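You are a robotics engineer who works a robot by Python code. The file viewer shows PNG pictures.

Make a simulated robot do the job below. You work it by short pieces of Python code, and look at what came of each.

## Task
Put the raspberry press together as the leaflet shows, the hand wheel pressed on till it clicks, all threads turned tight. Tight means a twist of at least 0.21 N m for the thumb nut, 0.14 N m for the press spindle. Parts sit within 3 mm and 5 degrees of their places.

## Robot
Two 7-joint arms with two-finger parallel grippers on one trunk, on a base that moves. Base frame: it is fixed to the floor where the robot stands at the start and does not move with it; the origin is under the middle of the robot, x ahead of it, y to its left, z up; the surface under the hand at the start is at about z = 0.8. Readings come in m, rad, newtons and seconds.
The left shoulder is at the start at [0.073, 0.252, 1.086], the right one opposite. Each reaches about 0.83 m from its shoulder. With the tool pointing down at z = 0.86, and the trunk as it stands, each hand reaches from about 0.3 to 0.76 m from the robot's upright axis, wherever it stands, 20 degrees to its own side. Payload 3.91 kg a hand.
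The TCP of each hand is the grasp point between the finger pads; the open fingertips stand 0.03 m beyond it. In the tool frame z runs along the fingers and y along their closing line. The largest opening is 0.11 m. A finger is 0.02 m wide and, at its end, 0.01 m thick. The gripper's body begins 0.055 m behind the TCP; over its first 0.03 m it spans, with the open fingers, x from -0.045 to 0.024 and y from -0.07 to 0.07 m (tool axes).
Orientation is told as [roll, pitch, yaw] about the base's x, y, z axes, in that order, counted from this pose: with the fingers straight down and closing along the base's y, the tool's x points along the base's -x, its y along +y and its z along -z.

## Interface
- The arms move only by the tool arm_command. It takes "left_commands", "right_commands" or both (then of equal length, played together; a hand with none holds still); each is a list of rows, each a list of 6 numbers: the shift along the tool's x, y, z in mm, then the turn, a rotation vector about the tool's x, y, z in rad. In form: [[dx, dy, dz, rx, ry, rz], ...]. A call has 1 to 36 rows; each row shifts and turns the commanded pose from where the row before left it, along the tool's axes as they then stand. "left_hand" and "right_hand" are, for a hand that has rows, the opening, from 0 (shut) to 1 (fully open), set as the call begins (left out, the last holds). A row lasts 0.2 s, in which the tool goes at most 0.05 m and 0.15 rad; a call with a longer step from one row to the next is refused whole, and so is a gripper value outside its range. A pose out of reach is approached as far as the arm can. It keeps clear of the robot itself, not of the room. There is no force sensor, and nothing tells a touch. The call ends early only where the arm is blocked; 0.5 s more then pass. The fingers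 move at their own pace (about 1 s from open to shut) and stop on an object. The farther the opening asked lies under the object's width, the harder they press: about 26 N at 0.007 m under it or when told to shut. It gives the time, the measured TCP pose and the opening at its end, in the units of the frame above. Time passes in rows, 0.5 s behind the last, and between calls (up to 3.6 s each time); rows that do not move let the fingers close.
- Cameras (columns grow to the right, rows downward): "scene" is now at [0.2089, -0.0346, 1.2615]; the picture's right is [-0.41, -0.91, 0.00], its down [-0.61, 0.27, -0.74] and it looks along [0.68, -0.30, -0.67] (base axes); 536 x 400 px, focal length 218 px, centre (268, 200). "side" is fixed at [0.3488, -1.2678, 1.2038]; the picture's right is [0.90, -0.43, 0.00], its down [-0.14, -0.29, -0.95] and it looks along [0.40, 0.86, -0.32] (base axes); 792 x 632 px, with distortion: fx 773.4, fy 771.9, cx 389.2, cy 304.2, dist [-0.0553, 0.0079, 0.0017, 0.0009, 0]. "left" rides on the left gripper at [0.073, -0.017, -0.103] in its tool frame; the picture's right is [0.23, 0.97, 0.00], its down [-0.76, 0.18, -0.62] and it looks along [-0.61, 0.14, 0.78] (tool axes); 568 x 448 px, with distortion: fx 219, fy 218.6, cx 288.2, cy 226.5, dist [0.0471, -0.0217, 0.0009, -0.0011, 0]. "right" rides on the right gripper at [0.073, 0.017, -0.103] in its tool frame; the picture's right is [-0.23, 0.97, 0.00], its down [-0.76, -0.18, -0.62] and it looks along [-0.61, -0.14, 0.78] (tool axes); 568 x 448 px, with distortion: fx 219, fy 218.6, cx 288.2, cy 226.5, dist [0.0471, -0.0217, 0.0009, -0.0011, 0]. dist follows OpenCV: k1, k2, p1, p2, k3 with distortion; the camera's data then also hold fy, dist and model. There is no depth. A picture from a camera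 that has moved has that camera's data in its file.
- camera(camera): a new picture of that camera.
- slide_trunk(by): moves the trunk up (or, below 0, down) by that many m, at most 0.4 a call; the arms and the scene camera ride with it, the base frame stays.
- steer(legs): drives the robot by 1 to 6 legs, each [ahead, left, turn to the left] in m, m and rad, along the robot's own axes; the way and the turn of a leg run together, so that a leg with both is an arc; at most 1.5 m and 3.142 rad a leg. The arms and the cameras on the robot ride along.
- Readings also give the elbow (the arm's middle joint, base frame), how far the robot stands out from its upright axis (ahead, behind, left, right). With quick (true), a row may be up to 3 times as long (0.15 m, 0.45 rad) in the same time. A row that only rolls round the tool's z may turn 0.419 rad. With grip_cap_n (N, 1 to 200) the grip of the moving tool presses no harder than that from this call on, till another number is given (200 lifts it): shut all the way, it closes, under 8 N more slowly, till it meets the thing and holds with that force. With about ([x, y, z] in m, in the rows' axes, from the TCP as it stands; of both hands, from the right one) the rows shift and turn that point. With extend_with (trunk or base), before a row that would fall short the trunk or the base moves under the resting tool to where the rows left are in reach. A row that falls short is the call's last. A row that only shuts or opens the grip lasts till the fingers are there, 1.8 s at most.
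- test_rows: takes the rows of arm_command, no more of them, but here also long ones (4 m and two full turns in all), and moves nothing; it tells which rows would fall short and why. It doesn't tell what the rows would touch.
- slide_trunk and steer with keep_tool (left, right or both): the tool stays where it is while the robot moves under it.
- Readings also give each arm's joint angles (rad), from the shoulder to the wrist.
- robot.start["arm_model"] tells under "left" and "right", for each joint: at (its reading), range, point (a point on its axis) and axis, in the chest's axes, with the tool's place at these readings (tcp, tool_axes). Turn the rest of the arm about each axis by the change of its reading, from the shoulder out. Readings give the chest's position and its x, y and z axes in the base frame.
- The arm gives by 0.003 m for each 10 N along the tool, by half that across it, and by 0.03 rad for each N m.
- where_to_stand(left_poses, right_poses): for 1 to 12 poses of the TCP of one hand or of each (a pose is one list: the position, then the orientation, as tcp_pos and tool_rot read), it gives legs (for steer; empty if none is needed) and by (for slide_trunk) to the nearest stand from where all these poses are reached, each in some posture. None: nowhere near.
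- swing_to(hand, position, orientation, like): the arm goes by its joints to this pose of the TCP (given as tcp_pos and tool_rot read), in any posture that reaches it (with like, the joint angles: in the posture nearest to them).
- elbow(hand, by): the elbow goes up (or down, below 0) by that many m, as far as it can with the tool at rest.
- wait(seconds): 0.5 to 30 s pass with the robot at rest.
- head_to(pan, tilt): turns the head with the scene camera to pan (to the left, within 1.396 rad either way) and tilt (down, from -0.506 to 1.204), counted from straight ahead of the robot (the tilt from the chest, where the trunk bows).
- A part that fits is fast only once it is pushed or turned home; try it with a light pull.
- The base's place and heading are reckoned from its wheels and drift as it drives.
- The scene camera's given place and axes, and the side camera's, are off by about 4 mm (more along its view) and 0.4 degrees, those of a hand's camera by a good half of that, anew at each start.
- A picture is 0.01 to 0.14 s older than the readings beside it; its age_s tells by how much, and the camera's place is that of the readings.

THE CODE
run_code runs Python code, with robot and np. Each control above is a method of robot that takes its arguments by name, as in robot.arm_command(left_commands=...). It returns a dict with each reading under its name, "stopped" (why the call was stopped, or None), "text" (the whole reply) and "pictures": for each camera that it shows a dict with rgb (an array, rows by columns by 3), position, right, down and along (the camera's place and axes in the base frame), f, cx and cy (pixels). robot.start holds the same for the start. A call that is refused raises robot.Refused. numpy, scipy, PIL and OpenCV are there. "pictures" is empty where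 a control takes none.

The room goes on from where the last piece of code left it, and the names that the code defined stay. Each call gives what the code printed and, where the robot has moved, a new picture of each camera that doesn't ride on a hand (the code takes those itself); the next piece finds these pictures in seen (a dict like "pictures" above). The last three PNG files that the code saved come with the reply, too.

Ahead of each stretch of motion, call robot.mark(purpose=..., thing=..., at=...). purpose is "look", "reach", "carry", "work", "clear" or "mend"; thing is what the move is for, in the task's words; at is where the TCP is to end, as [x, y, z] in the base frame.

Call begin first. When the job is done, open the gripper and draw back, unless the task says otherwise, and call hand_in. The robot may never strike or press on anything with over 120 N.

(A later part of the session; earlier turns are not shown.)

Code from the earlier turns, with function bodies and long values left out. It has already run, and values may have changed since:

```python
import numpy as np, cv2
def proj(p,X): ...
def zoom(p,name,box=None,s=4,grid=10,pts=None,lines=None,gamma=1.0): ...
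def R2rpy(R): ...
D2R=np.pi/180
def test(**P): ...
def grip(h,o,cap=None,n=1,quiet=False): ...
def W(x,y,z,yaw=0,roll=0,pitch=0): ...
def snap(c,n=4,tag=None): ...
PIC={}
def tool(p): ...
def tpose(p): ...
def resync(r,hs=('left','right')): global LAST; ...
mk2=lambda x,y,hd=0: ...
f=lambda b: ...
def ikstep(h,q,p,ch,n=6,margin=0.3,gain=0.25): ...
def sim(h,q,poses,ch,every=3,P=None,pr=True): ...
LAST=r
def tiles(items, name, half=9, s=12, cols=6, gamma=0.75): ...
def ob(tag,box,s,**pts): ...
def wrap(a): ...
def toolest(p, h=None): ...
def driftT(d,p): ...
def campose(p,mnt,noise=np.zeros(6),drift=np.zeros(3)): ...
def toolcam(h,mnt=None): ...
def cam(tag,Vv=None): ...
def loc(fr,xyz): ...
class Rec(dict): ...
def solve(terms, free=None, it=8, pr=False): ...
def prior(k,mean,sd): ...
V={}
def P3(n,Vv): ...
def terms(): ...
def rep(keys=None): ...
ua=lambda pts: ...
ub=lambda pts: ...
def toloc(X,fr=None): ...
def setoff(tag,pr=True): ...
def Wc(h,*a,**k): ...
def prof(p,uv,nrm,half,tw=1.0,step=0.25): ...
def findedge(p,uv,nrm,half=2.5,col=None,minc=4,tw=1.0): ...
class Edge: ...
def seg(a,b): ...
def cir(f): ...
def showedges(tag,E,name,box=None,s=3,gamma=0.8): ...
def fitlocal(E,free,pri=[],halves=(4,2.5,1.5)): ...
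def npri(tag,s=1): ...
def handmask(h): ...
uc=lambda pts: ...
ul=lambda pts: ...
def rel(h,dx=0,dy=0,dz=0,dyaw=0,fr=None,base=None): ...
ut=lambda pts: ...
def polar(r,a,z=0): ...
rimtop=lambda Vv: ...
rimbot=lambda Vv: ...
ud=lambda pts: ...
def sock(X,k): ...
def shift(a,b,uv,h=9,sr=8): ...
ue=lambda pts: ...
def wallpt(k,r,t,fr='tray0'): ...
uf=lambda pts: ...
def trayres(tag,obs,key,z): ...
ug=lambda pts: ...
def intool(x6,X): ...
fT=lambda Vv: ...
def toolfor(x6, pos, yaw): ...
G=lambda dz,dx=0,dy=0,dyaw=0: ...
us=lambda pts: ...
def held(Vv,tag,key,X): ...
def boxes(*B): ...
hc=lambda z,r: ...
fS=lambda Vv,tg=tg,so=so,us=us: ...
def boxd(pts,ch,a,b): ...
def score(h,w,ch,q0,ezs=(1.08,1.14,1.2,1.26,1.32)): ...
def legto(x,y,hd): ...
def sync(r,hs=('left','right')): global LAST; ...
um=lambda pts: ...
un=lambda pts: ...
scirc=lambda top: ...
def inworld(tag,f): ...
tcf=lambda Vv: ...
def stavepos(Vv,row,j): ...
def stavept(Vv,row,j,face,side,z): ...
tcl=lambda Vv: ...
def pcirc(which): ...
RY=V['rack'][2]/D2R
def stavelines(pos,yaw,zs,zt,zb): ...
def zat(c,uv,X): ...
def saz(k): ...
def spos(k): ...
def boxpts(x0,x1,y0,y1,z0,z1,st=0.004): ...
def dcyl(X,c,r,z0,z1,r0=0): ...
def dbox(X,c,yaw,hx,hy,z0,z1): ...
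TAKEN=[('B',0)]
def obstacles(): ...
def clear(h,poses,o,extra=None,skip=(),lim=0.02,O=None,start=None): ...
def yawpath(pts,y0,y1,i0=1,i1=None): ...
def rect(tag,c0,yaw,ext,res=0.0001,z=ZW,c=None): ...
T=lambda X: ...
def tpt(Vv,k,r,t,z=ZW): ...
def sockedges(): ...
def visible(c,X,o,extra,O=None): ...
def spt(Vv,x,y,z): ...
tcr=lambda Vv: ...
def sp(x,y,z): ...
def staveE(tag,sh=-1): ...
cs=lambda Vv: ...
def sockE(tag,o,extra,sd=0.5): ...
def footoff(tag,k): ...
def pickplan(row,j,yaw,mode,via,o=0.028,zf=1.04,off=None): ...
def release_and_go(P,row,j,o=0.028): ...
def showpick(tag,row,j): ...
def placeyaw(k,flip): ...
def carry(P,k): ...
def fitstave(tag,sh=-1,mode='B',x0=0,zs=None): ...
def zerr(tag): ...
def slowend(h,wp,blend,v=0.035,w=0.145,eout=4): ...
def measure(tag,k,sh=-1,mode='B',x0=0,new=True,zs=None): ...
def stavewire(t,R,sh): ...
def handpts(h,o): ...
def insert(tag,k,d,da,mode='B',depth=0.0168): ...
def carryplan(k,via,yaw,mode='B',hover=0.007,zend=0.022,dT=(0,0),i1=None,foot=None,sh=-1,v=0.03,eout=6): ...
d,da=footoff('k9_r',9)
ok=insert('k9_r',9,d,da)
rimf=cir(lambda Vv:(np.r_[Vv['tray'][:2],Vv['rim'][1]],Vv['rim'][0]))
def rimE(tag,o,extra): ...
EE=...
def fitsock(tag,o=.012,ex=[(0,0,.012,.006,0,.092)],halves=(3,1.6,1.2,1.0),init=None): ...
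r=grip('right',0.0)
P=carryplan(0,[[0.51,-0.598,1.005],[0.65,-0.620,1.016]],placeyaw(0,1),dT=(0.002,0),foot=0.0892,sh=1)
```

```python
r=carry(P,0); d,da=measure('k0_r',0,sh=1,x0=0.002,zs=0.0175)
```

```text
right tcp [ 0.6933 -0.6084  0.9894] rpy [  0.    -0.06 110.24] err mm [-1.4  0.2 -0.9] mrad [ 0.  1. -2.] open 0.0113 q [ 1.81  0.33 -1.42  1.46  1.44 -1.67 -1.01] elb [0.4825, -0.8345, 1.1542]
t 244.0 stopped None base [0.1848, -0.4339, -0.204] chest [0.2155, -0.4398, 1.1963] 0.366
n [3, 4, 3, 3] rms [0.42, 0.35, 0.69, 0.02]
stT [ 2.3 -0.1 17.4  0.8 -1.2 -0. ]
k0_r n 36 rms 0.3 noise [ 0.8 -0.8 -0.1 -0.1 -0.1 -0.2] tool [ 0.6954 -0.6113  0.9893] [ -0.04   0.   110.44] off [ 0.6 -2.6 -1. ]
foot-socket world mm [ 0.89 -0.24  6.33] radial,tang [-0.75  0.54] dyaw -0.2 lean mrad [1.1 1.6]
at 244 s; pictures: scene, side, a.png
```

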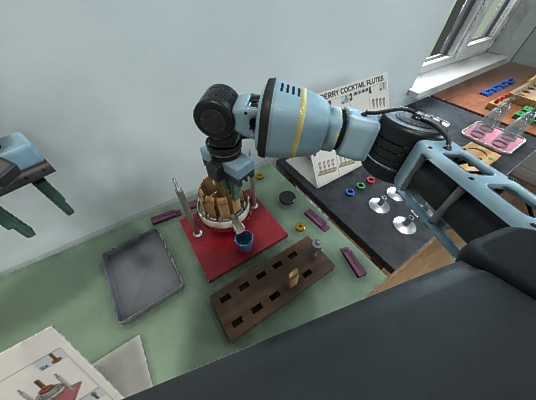

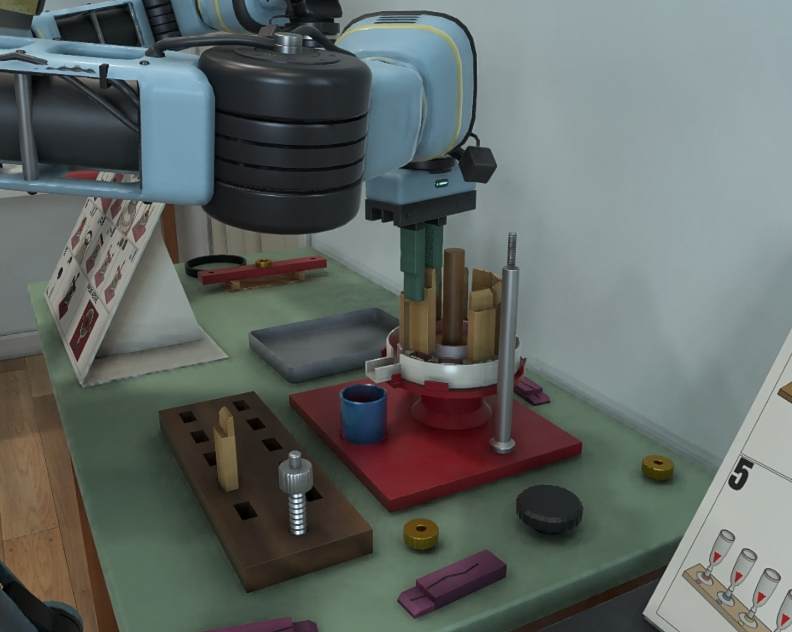

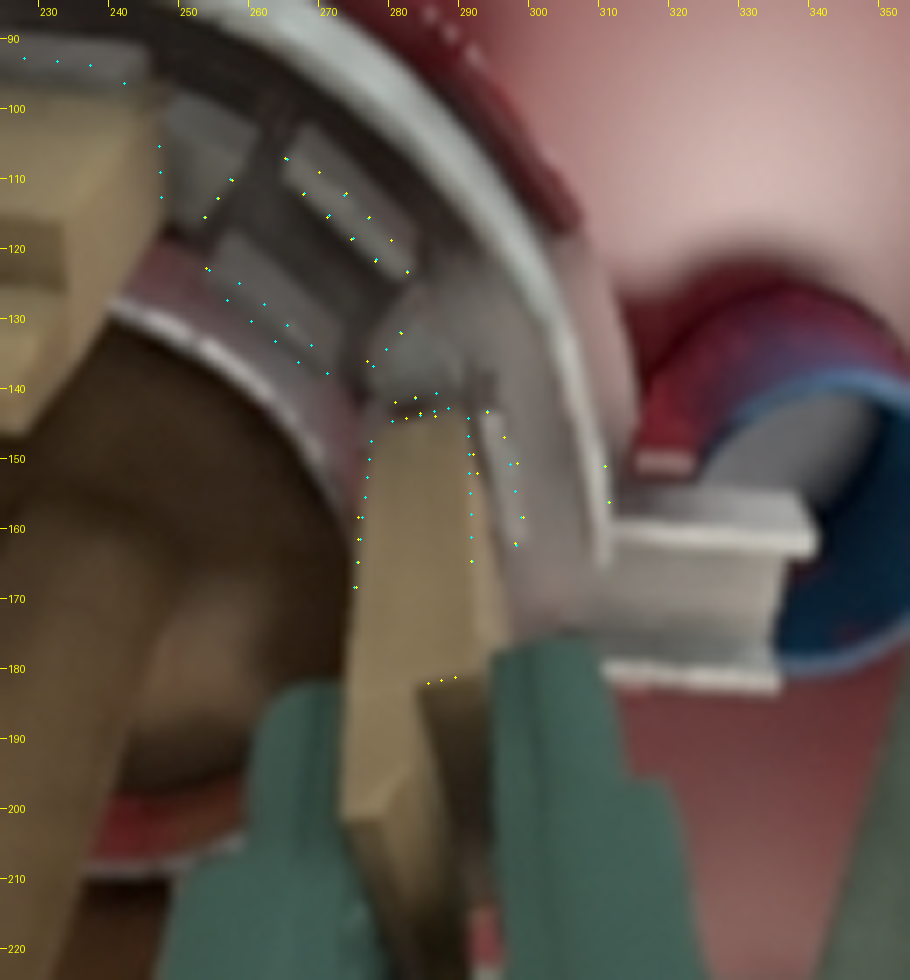

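```python
snap('side',tag='k0_side'); c=cam('k0_side'); t,R=cam('k0_r')['tool']
def wallwire(k):
    w_=V['wdim']; L=[]
    for i in(0,2): L.append(np.array([tpt(V,k,w_[i+a],b*w_[4]) for a,b in((0,-1),(1,-1),(1,1),(0,1),(0,-1))]))
    return L
zoom(PIC['k0_side'],'b.png',(385,315,475,380),12,10,gamma=0.7,lines=[proj(c,l) for l in stavewire(t,R,1)+wallwire(0)+wallwire(1)])
zoom(PIC['k0_side'],'c.png',(385,315,475,380),12,10,gamma=0.7)
```

```text
at 244 s; pictures: b.png, c.png
```

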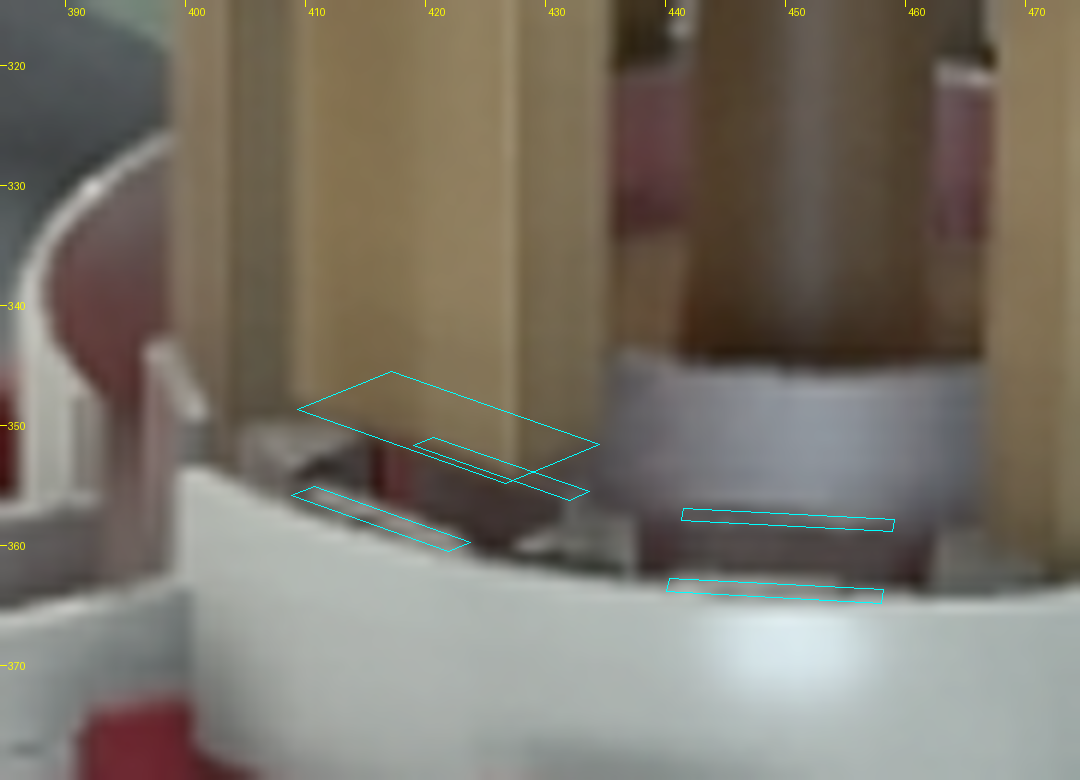

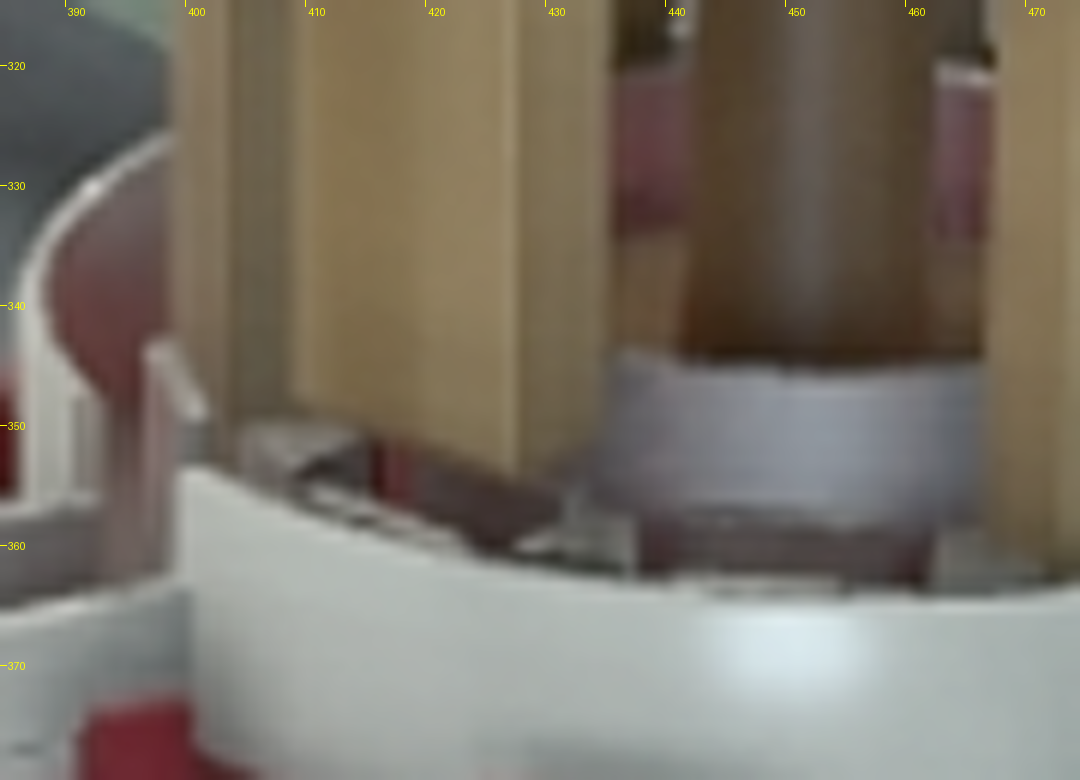

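```python
ok=insert('k0_r',0,d,da)
if ok:
    OFFR=np.array([-0.0003,-0.0035,-0.0003,-0.002,0.001,0.003])
    P=pickplan('F',1,RY+90,'B',[[0.51,-0.645,0.995]],o=0.024,zf=1.032); print(np.c_[P[:,:3],P[:,5]/D2R].round(3))
```

```text
err before [-2.   0.3 -0.9 -0.7  1.9 -2.8] after [-1.2 -0.9 -1.7  0.3  1.6 -3.1]
k0_r2 n 30 rms 0.18 noise [ 0.2  0.  -0.1 -0.1 -0.  -0.4] tool [ 0.6946 -0.6114  0.9777] [  0.02  -0.01 110.42] off [ 0.7 -3.1 -1.8]
foot-socket world mm [ 0.02 -0.43 -5.27] radial,tang [0.13 0.41] dyaw -0.22 lean mrad [-0.   1.5]
end err [-2.1 -1.  -0.1  0.3  1.6 -1.7]
k0_r3 n 27 rms 0.45 noise [ 1.  -0.1 -0.1 -0.2 -0.1 -0.3] tool [ 0.6946 -0.6116  0.967 ] [  0.02  -0.01 110.5 ] off [ 0.7 -3.2 -0.2]
foot-socket world mm [ -0.01  -0.55 -15.97] radial,tang [0.21 0.51] dyaw -0.14 lean mrad [-0.   1.5]
OK
  clearances mm(row): tips-F1 5(12), fing-F1 5(12), fing-s9 5(0), fing-s0 6(0), tips-s0 6(0), tips-s9 6(0), fing-stem 13(0)
  12 [ 0.479 -0.647  0.892] 93 q [ 1.56  0.75 -1.56  2.3   1.21 -1.57 -0.27] elb [ 0.383 -0.94   1.093] err 0.0 clear 0.344
  min clear 0.344 max err 0.0
rows 13
[[  0.694  -0.608   0.978 110.352]
 [  0.694  -0.608   1.007 110.352]
 [  0.677  -0.612   1.028 109.112]
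 [  0.646  -0.618   1.022 106.833]
 [  0.615  -0.624   1.016 104.556]
 [  0.585  -0.63    1.01  102.28 ]
 [  0.554  -0.636   1.004 100.002]
 [  0.524  -0.642   0.994  97.631]
 [  0.498  -0.646   0.975  95.169]
 [  0.482  -0.647   0.948  93.008]
 [  0.479  -0.647   0.918  92.584]
 [  0.479  -0.647   0.899  92.584]
 [  0.479  -0.647   0.892  92.584]]
at 246 s; pictures: scene, side, a.png
```

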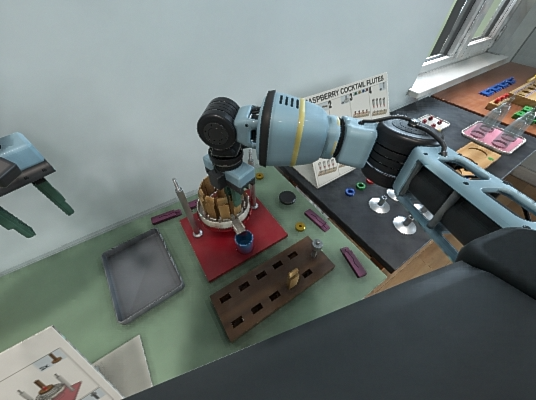

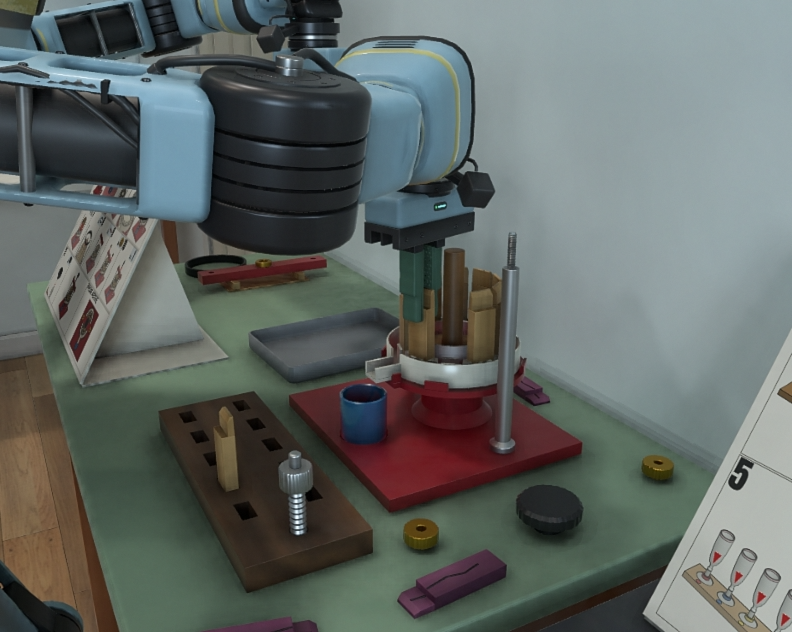

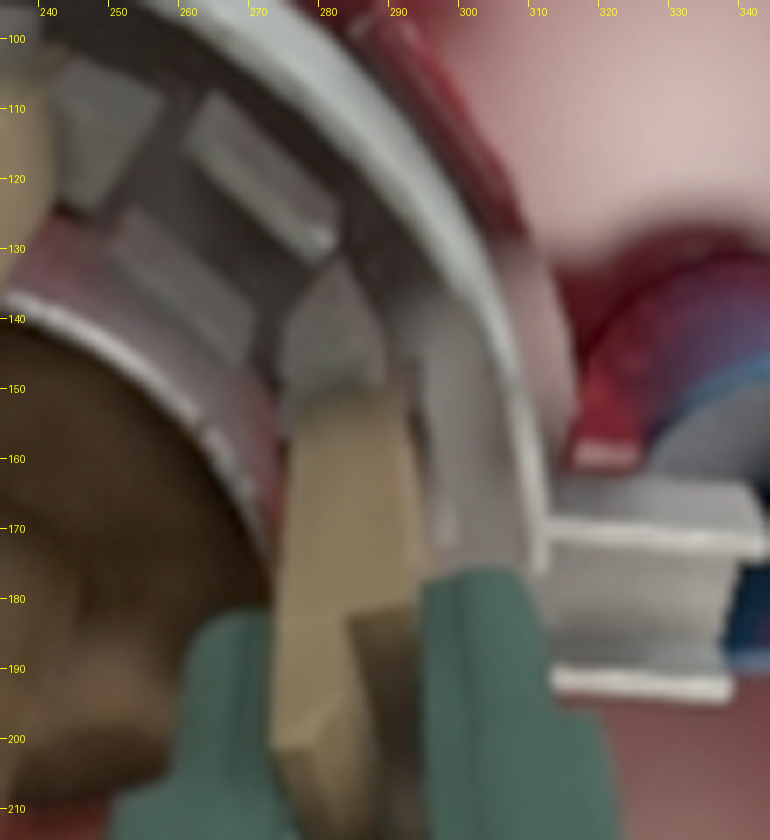

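```python
r=release_and_go(P,'F',1,o=0.024); showpick('f1_r0','F',1)
snap('side',tag='f1_side'); zoom(PIC['f1_side'],'b.png',(390,220,530,380),6,10,gamma=0.7)
```

```text
right tcp [ 0.4758 -0.6478  0.8918] rpy [-0.06 -0.11 92.48] err mm [-3.  -0.7 -0.5] mrad [-3. -1. -2.] open 0.0243 q [ 1.56  0.76 -1.55  2.31  1.2  -1.58 -0.26] elb [0.3857, -0.9399, 1.088]
t 250.0 stopped None base [0.1848, -0.4339, -0.204] chest [0.217, -0.44, 1.1955] 0.371
tool-stave mm [-0.5 -0.2] z 0.8917
at 250 s; pictures: scene, side, a.png, b.png
```

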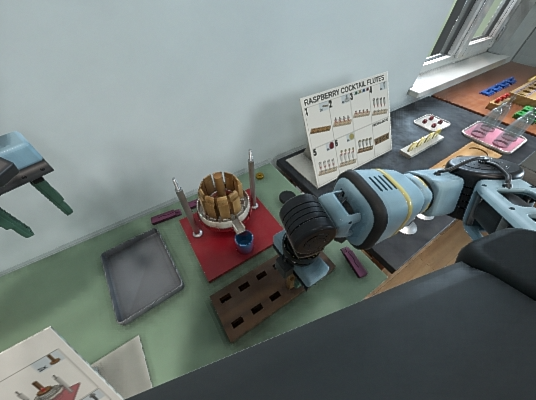

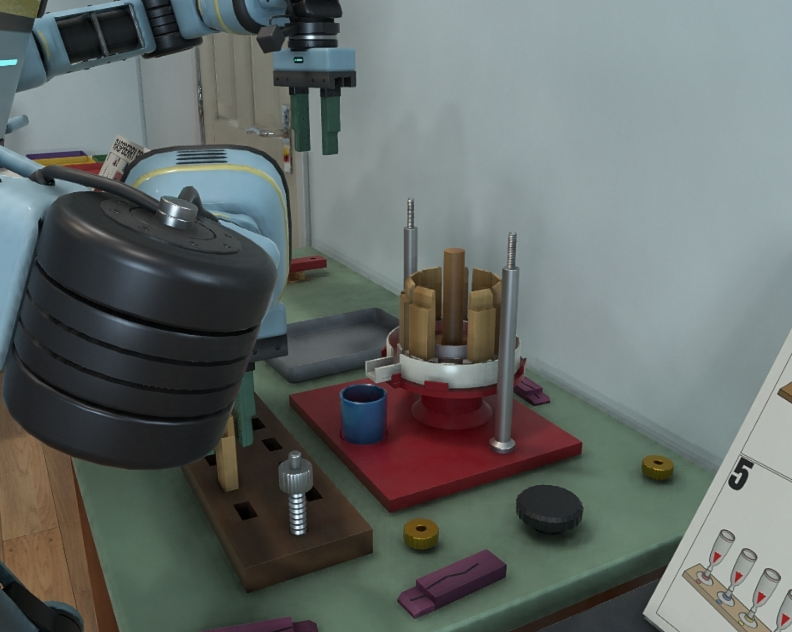

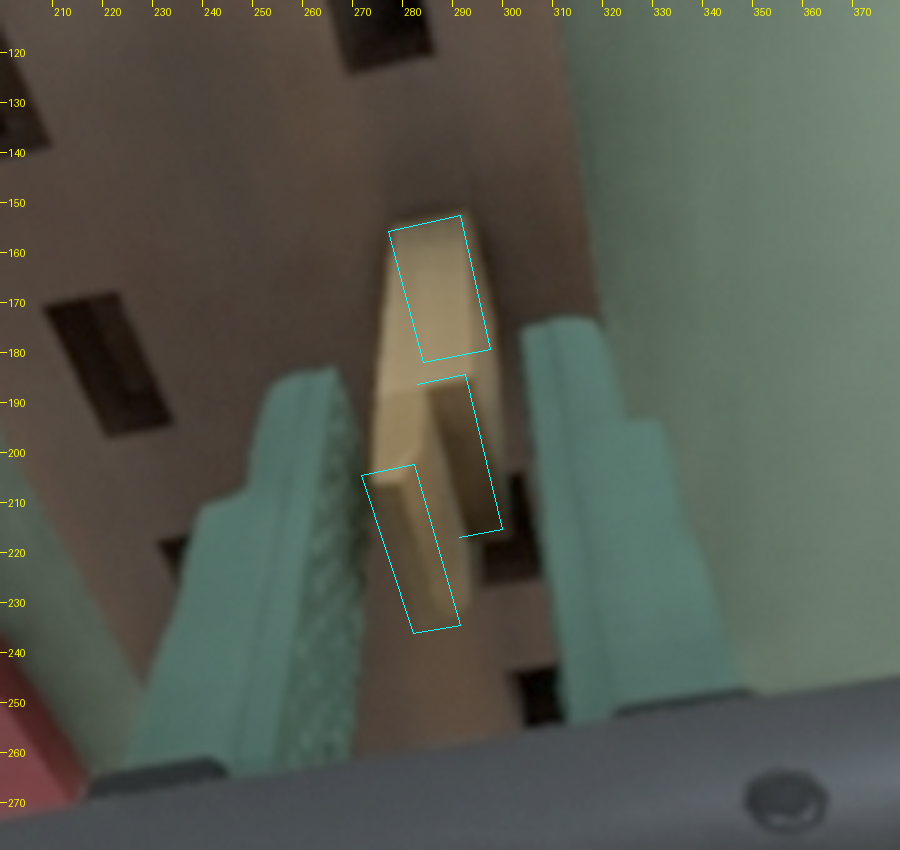

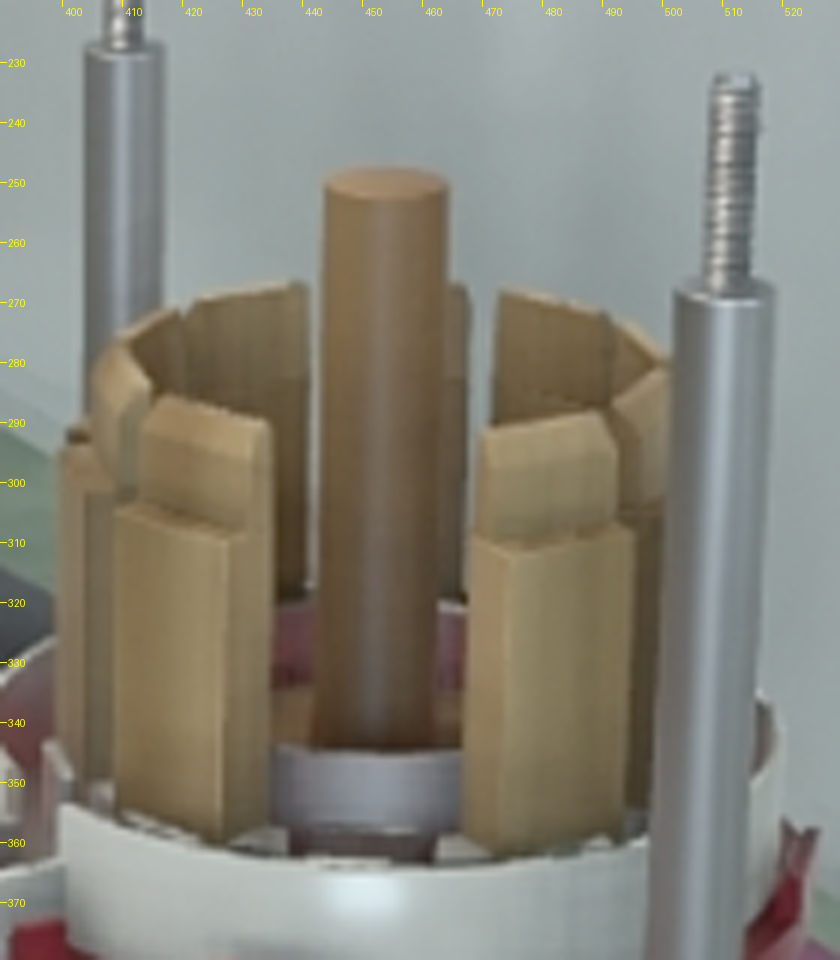

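```python
r=grip('right',0.0); TAKEN.append(('F',1)); assert 0.010<r['right_opening']<0.013
OFFP=np.array([0.0006,-0.0029,-0.0005,0.0,0.001,0.002])
u=np.array([np.cos(saz(1)),np.sin(saz(1))]); a=spos(1)+0.05*u-OFFP[:2]
P=carryplan(1,[[0.51,-0.652,1.005],[a[0],a[1],1.016]],placeyaw(1,1),dT=(-0.0002,0),foot=0.089,sh=1,i1=3,eout=7); print(np.c_[P[:,:3],P[:,5]/D2R].round(3)); test(right=P)
```

```text
right tcp [ 0.4758 -0.6478  0.8917] rpy [-0.06 -0.11 92.48] err mm [-3.  -0.7 -0.6] mrad [-3. -1. -2.] open 0.0111 q [ 1.56  0.76 -1.55  2.31  1.2  -1.58 -0.26] elb [0.3831, -0.94, 1.0909]
t 250.5 stopped None base [0.1848, -0.4339, -0.204] chest [0.217, -0.44, 1.1955] 0.371
  clearances mm(row): fing-s2 5(16), stave-sieve 5(14), stave-s2 5(13), stave-s0 5(13), fing-s0 6(16), tips-s2 7(13), tips-s0 7(13), cam-postR 13(16)
  clearances mm(row): stave-tray 4(15)
  15 [ 0.715 -0.635  0.99 ] 147 q [ 1.84  0.35 -1.43  1.37  1.46 -1.65 -1.74] elb [ 0.483 -0.838  1.159] err 0.0 clear 0.398
  min clear 0.344 max err 0.0
rows 16
[[  0.479  -0.647   0.902  92.584]
 [  0.479  -0.647   0.93   92.872]
 [  0.49   -0.649   0.957  98.313]
 [  0.503  -0.651   0.984 104.8  ]
 [  0.527  -0.654   1.001 112.029]
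 [  0.556  -0.658   1.008 118.774]
 [  0.585  -0.663   1.01  125.007]
 [  0.615  -0.667   1.012 131.234]
 [  0.644  -0.671   1.013 137.449]
 [  0.672  -0.671   1.015 142.817]
 [  0.694  -0.663   1.015 146.082]
 [  0.706  -0.649   1.014 146.524]
 [  0.714  -0.637   1.009 146.524]
 [  0.715  -0.635   0.999 146.524]
 [  0.715  -0.635   0.992 146.524]
 [  0.715  -0.635   0.99  146.524]]
right 16 every row is in reach
at 251 s; pictures: scene, side
```

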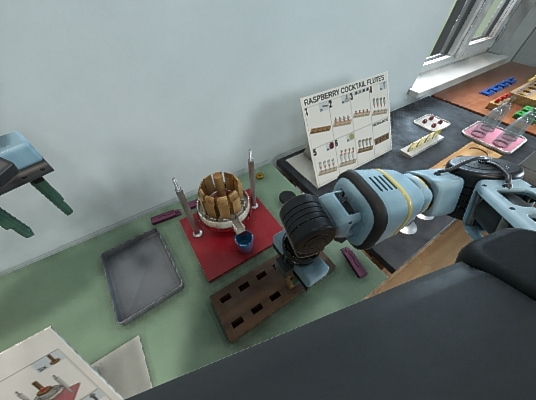

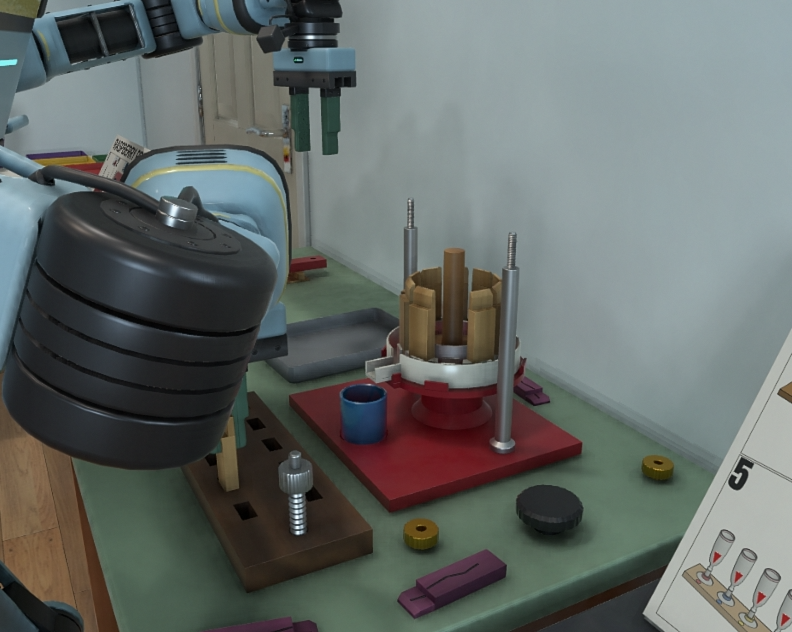

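```python
a=spos(1)+0.055*u-OFFP[:2]
P=carryplan(1,[[0.51,-0.652,1.005],[a[0],a[1],1.016]],placeyaw(1,1),dT=(-0.0002,0),foot=0.089,sh=1,i1=3,eout=10)
r=carry(P,1); d,da=measure('k1_r',1,sh=1,x0=-0.0002,zs=0.0173)
snap('side',tag='k1_side'); c=cam('k1_side'); t,R=cam('k1_r')['tool']
zoom(PIC['k1_side'],'b.png',(410,315,500,380),12,10,gamma=0.7,lines=[proj(c,l) for l in stavewire(t,R,1)+wallwire(1)])
```

```text
clearances mm(row): fing-s2 5(18), stave-sieve 5(15), stave-s2 5(15), stave-s0 5(15), fing-s0 6(18), tips-s2 7(15), tips-s0 7(15), cam-postR 13(18)
  clearances mm(row): stave-tray 4(17)
  17 [ 0.715 -0.635  0.99 ] 147 q [ 1.84  0.35 -1.43  1.37  1.46 -1.65 -1.74] elb [ 0.483 -0.838  1.159] err 0.0 clear 0.398
  min clear 0.344 max err 0.0
rows 18
right tcp [ 0.7135 -0.6359  0.9901] rpy [  0.    -0.23 146.56] err mm [-1.4 -0.8 -0.2] mrad [ 0. -3.  1.] open 0.0111 q [ 1.83  0.35 -1.44  1.37  1.46 -1.65 -1.74] elb [0.4807, -0.8384, 1.1573]
t 254.5 stopped None base [0.1848, -0.4339, -0.204] chest [0.2152, -0.4406, 1.1972] 0.367
n [0, 0, 7, 3] rms [None, None, 0.62, 0.04]
stT [-0.5 -0.3 17.2  1.9  1.7 -0.4]
k1_r n 20 rms 0.31 noise [ 0.3  0.1 -0.2  0.  -0.1 -0.1] tool [ 0.7159 -0.6382  0.9899] [  0.08  -0.18 146.87] off [ 1.  -3.1 -0.4]
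foot-socket world mm [0.15 0.29 7.21] radial,tang [-0.33 -0.04] dyaw 0.25 lean mrad [-0.9  1.2]
at 255 s; pictures: scene, side, a.png, b.png
```

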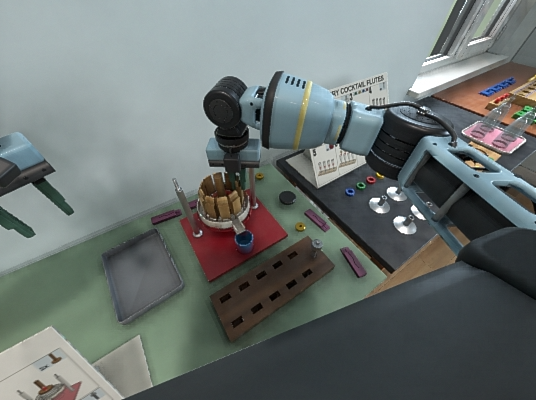

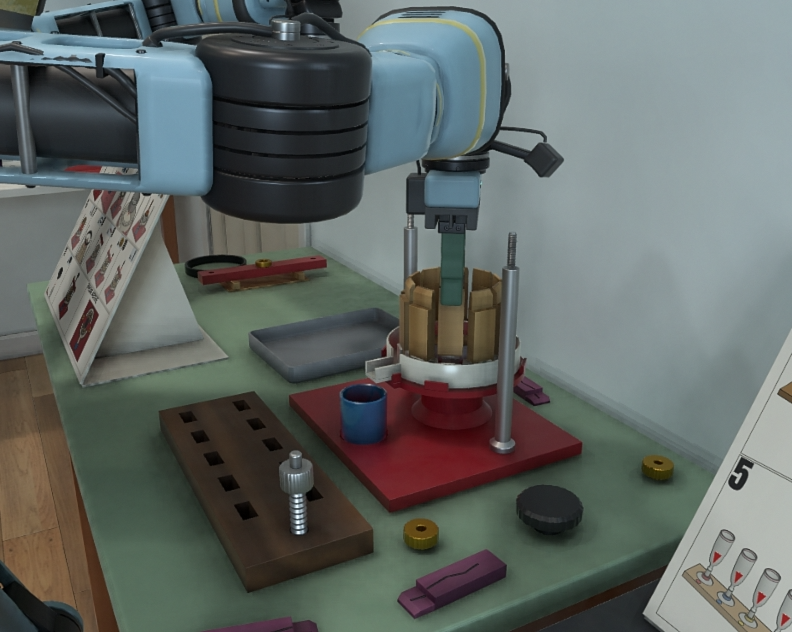

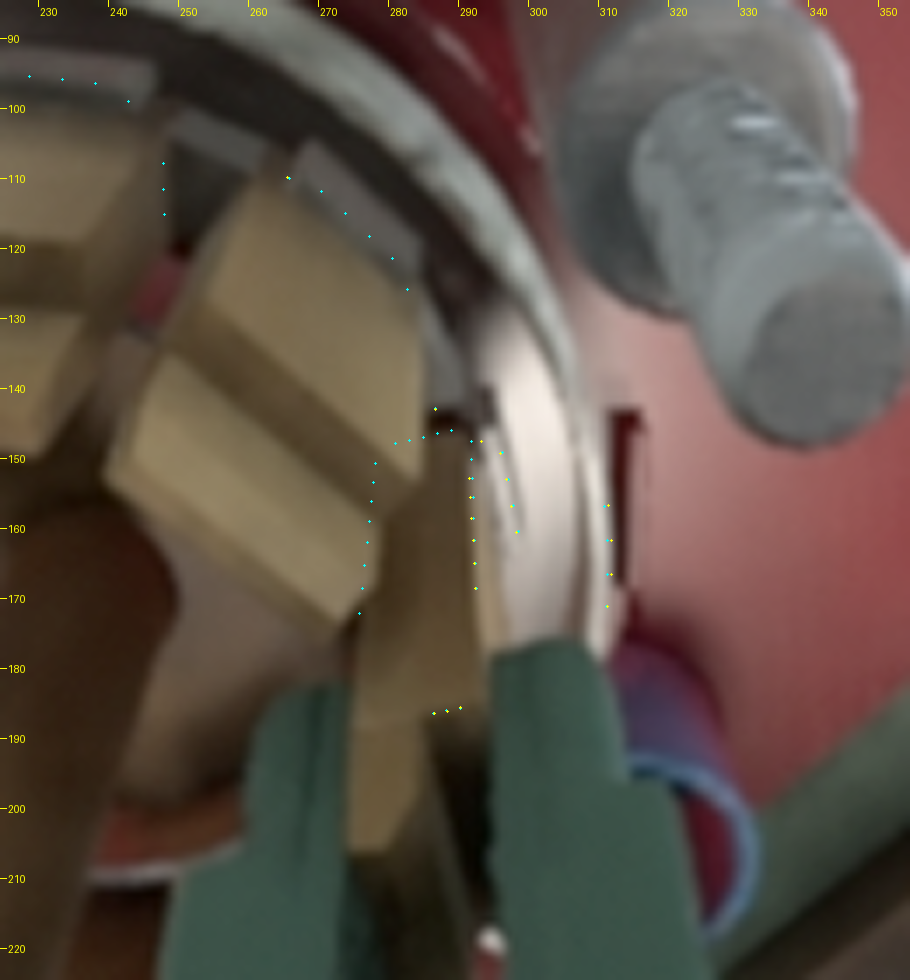

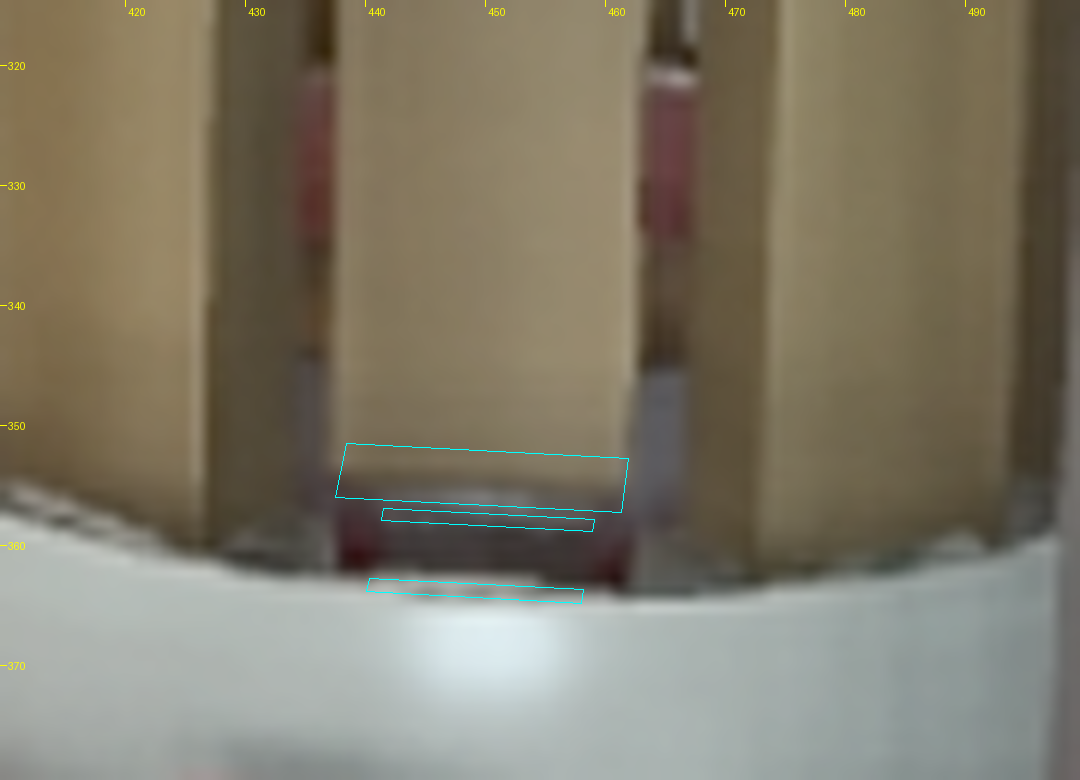

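```python
V['stT'][2]-=0.001; d,da=footoff('k1_r',1)
ok=insert('k1_r',1,d,0.0)
snap('side',tag='k1_side3'); zoom(PIC['k1_side3'],'b.png',(390,220,530,380),6,10,gamma=0.7)
```

```text
foot-socket world mm [0.15 0.29 8.21] radial,tang [-0.33 -0.04] dyaw 0.25 lean mrad [-0.9  1.2]
err before [-1.3 -1.2 -0.2  1.5 -2.2  1.5] after [-1.  -2.3  0.1 -0.5 -0.6  1.9]
k1_r2 n 19 rms 0.36 noise [-0.2  0.7  0.1  0.1 -0.  -0.1] tool [ 0.7155 -0.6391  0.9778] [ -0.03  -0.09 146.89] off [ 0.7 -3.7  0.2]
foot-socket world mm [-0.06 -0.54 -3.85] radial,tang [0.48 0.25] dyaw 0.27 lean mrad [1.4 2. ]
end err [-2.7 -1.4 -0.6  2.2  0.8  1.8]
k1_r3 n 17 rms 0.22 noise [ 1.5  1.   0.2  0.1 -0.2 -0.4] tool [ 0.7155 -0.6379  0.9649] [  0.12  -0.01 146.87] off [ 0.7 -2.4 -0.4]
foot-socket world mm [ -0.12   0.48 -16.82] radial,tang [-0.34 -0.36] dyaw 0.25 lean mrad [ 1.2 -1. ]
OK
at 257 s; pictures: scene, side, a.png, b.png
```

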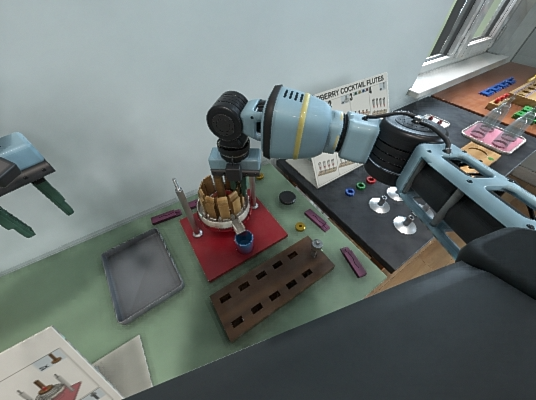

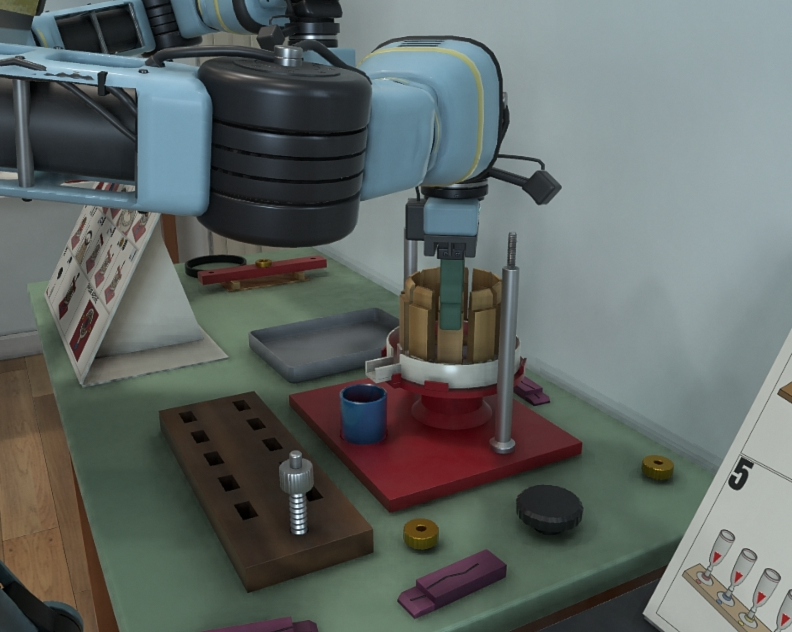

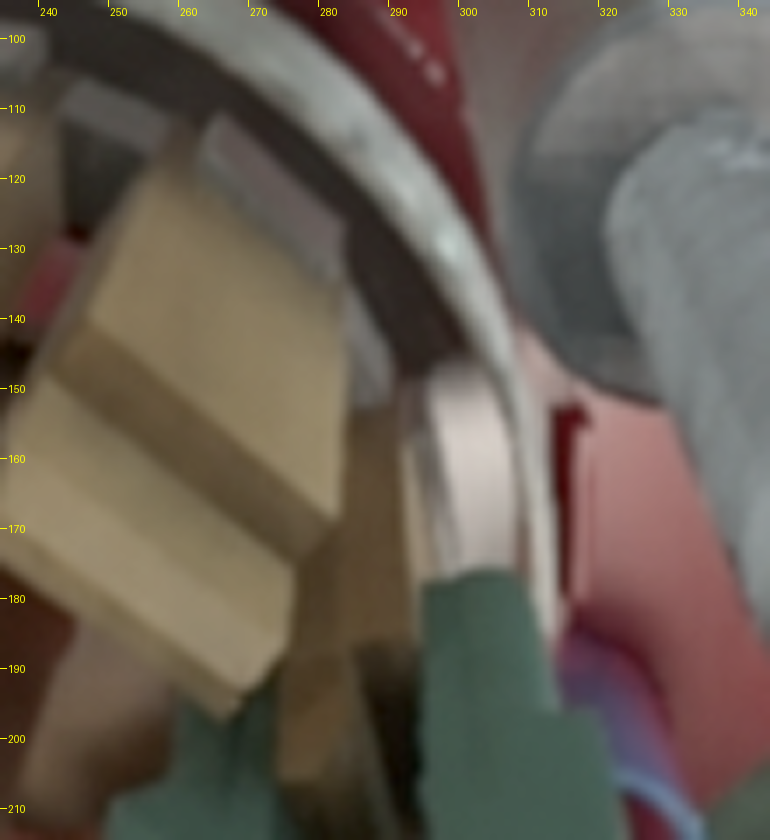

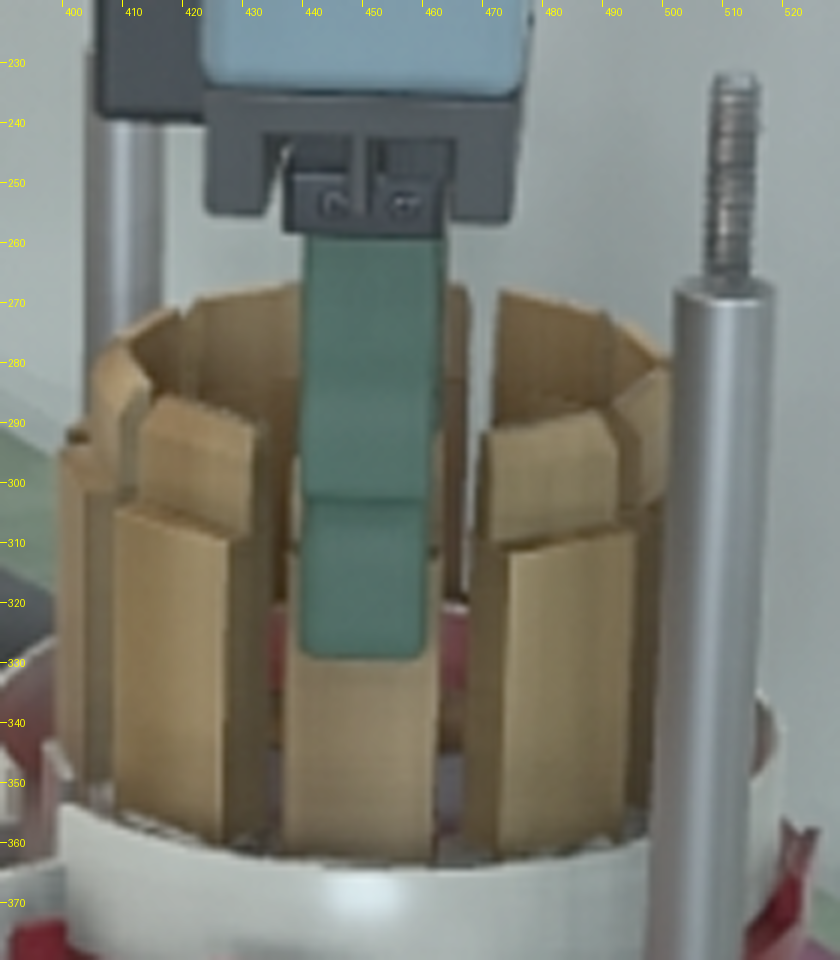

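```python
qL=np.array(LAST['left_joint angles']); qR=np.array(LAST['right_joint angles']); qR0=qR.copy(); qR0[6]=0
import itertools,time
t0=time.time()
for x,y,hd in itertools.product((0.17,0.21),(-0.12,-0.07,-0.02),(-10,0,10)):
    ch=mk2(x,y,hd)
    print(x,y,hd,'hoop',score('left',W(0.651,0.14,0.836,90),ch,qL,ezs=(1.08,1.16,1.24)),'beam',score('right',W(0.714,0.024,0.842,2.6),ch,qR0,ezs=(1.08,1.16,1.24,1.3)))
print(time.time()-t0)
```

```text
0.17 -0.12 -10 hoop (0.31, 0.61, 0.267, 0.062, 1.16) beam (-1,)
0.17 -0.12 0 hoop (0.28, 0.59, 0.253, 0.056, 1.16) beam (-1,)
0.17 -0.12 10 hoop (0.23, 0.58, 0.228, 0.046, 1.16) beam (0.11, 0.19, 0.13, 0.023, 1.16)
0.17 -0.07 -10 hoop (0.35, 0.59, 0.249, 0.07, 1.16) beam (-1,)
0.17 -0.07 0 hoop (0.32, 0.58, 0.236, 0.064, 1.16) beam (0.03, 0.04, 0.115, 0.005, 1.15)
0.17 -0.07 10 hoop (0.27, 0.57, 0.212, 0.054, 1.16) beam (0.13, 0.4, 0.153, 0.027, 1.16)
0.17 -0.02 -10 hoop (0.38, 0.57, 0.235, 0.076, 1.16) beam (-1,)
0.17 -0.02 0 hoop (0.35, 0.57, 0.221, 0.07, 1.16) beam (0.1, 0.26, 0.136, 0.019, 1.16)
0.17 -0.02 10 hoop (0.3, 0.56, 0.194, 0.061, 1.16) beam (0.14, 0.55, 0.176, 0.027, 1.16)
0.21 -0.12 -10 hoop (0.34, 0.47, 0.237, 0.068, 1.16) beam (-1,)
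0.21 -0.12 0 hoop (0.32, 0.58, 0.24, 0.064, 1.16) beam (-0.1, 0.03, 0.118, -0.02, 1.11)
0.21 -0.12 10 hoop (0.28, 0.58, 0.226, 0.056, 1.16) beam (0.15, 0.28, 0.138, 0.029, 1.16)
0.21 -0.07 -10 hoop (0.38, 0.47, 0.219, 0.076, 1.16) beam (-1,)
0.21 -0.07 0 hoop (0.36, 0.57, 0.222, 0.071, 1.16) beam (0.13, 0.17, 0.127, 0.026, 1.16)
0.21 -0.07 10 hoop (0.32, 0.57, 0.21, 0.064, 1.16) beam (0.15, 0.46, 0.16, 0.03, 1.16)
0.21 -0.02 -10 hoop (0.41, 0.5, 0.209, 0.083, 1.16) beam (0.05, 0.05, 0.114, 0.016, 1.16)
0.21 -0.02 0 hoop (0.38, 0.56, 0.209, 0.077, 1.16) beam (0.13, 0.35, 0.146, 0.027, 1.16)
0.21 -0.02 10 hoop (0.35, 0.56, 0.195, 0.069, 1.16) beam (0.15, 0.58, 0.184, 0.031, 1.16)
1.226273775100708
at 257 s; pictures: none, as the robot has not moved
```

```python
TG=dict(hoop=('left',W(0.7435,-0.595,0.998,0)),beam=('right',W(0.7435,-0.595,1.033,92)),n1=('right',W(0.6114,-0.7767,0.832,0)),n2=('right',W(0.872,-0.7805,0.832,0)),pL=('right',W(0.739,-0.501,1.06,0)),pR=('right',W(0.748,-0.69,1.06,0)),
 spR=('right',W(0.5134,-0.748,0.895,0)),spL=('left',W(0.5134,-0.748,0.895,0)),topR=('right',W(0.7435,-0.595,1.12,0)),topL=('left',W(0.7435,-0.595,1.12,0)),wh=('right',W(0.722,-0.804,0.84,0)))
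for x,y,hd in itertools.product((0.20,0.235),(-0.58,-0.52,-0.46),(-8,0,8)):
    ch=mk2(x,y,hd)
    print(x,y,hd,' '.join('%s %.2f'%(k,score(h,w_,ch,qL if h=='left' else qR0,ezs=(1.08,1.18,1.28))[0]) for k,(h,w_) in TG.items()))
```

```text
0.2 -0.58 -8 hoop 0.50 beam 0.28 n1 0.59 n2 -1.00 pL -1.00 pR 0.56 spR 0.26 spL 0.23 topR 0.31 topL 0.36 wh 0.57
0.2 -0.58 0 hoop 0.39 beam 0.52 n1 0.54 n2 -1.00 pL 0.24 pR 0.56 spR 0.14 spL 0.15 topR 0.36 topL 0.37 wh 0.57
0.2 -0.58 8 hoop 0.25 beam 0.63 n1 0.41 n2 0.25 pL 0.48 pR 0.56 spR -1.00 spL -1.00 topR 0.36 topL 0.21 wh 0.57
0.2 -0.52 -8 hoop 0.43 beam 0.46 n1 0.59 n2 -1.00 pL 0.20 pR 0.57 spR 0.22 spL 0.11 topR 0.37 topL 0.37 wh 0.57
0.2 -0.52 0 hoop 0.22 beam 0.62 n1 0.52 n2 -1.00 pL 0.45 pR 0.56 spR 0.10 spL -1.00 topR 0.36 topL 0.25 wh 0.57
0.2 -0.52 8 hoop -1.00 beam 0.61 n1 0.40 n2 0.26 pL 0.57 pR 0.56 spR -1.00 spL -1.00 topR 0.36 topL -1.00 wh 0.57
0.2 -0.46 -8 hoop 0.22 beam 0.60 n1 0.59 n2 -1.00 pL 0.40 pR 0.57 spR 0.22 spL -1.00 topR 0.36 topL 0.27 wh 0.57
0.2 -0.46 0 hoop 0.03 beam 0.60 n1 0.54 n2 -1.00 pL 0.57 pR 0.56 spR 0.10 spL -1.00 topR 0.36 topL -1.00 wh 0.57
0.2 -0.46 8 hoop -1.00 beam 0.57 n1 0.43 n2 0.21 pL 0.56 pR 0.55 spR -1.00 spL -1.00 topR 0.37 topL -1.00 wh 0.57
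0.235 -0.58 -8 hoop 0.51 beam 0.37 n1 0.54 n2 -1.00 pL 0.09 pR 0.56 spR 0.15 spL 0.23 topR 0.37 topL 0.36 wh 0.57
0.235 -0.58 0 hoop 0.46 beam 0.58 n1 0.42 n2 0.25 pL 0.32 pR 0.56 spR 0.03 spL 0.13 topR 0.36 topL 0.36 wh 0.57
0.235 -0.58 8 hoop 0.24 beam 0.65 n1 0.30 n2 0.53 pL 0.53 pR 0.56 spR -1.00 spL -1.00 topR 0.36 topL 0.30 wh 0.57
0.235 -0.52 -8 hoop 0.49 beam 0.54 n1 0.52 n2 -1.00 pL 0.30 pR 0.56 spR 0.10 spL 0.09 topR 0.36 topL 0.36 wh 0.57
0.235 -0.52 0 hoop 0.27 beam 0.65 n1 0.40 n2 0.27 pL 0.51 pR 0.56 spR -1.00 spL -1.00 topR 0.36 topL 0.33 wh 0.57
0.235 -0.52 8 hoop 0.13 beam 0.64 n1 0.29 n2 0.54 pL 0.56 pR 0.56 spR -1.00 spL -1.00 topR 0.37 topL 0.10 wh 0.57
0.235 -0.46 -8 hoop 0.28 beam 0.65 n1 0.54 n2 -1.00 pL 0.47 pR 0.56 spR 0.10 spL -1.00 topR 0.36 topL 0.34 wh 0.57
0.235 -0.46 0 hoop 0.14 beam 0.63 n1 0.42 n2 0.23 pL 0.56 pR 0.56 spR -1.00 spL -1.00 topR 0.36 topL 0.10 wh 0.57
0.235 -0.46 8 hoop -1.00 beam 0.59 n1 0.32 n2 0.51 pL 0.56 pR 0.54 spR -1.00 spL -1.00 topR 0.37 topL -1.00 wh 0.57
at 257 s; pictures: none, as the robot has not moved
```

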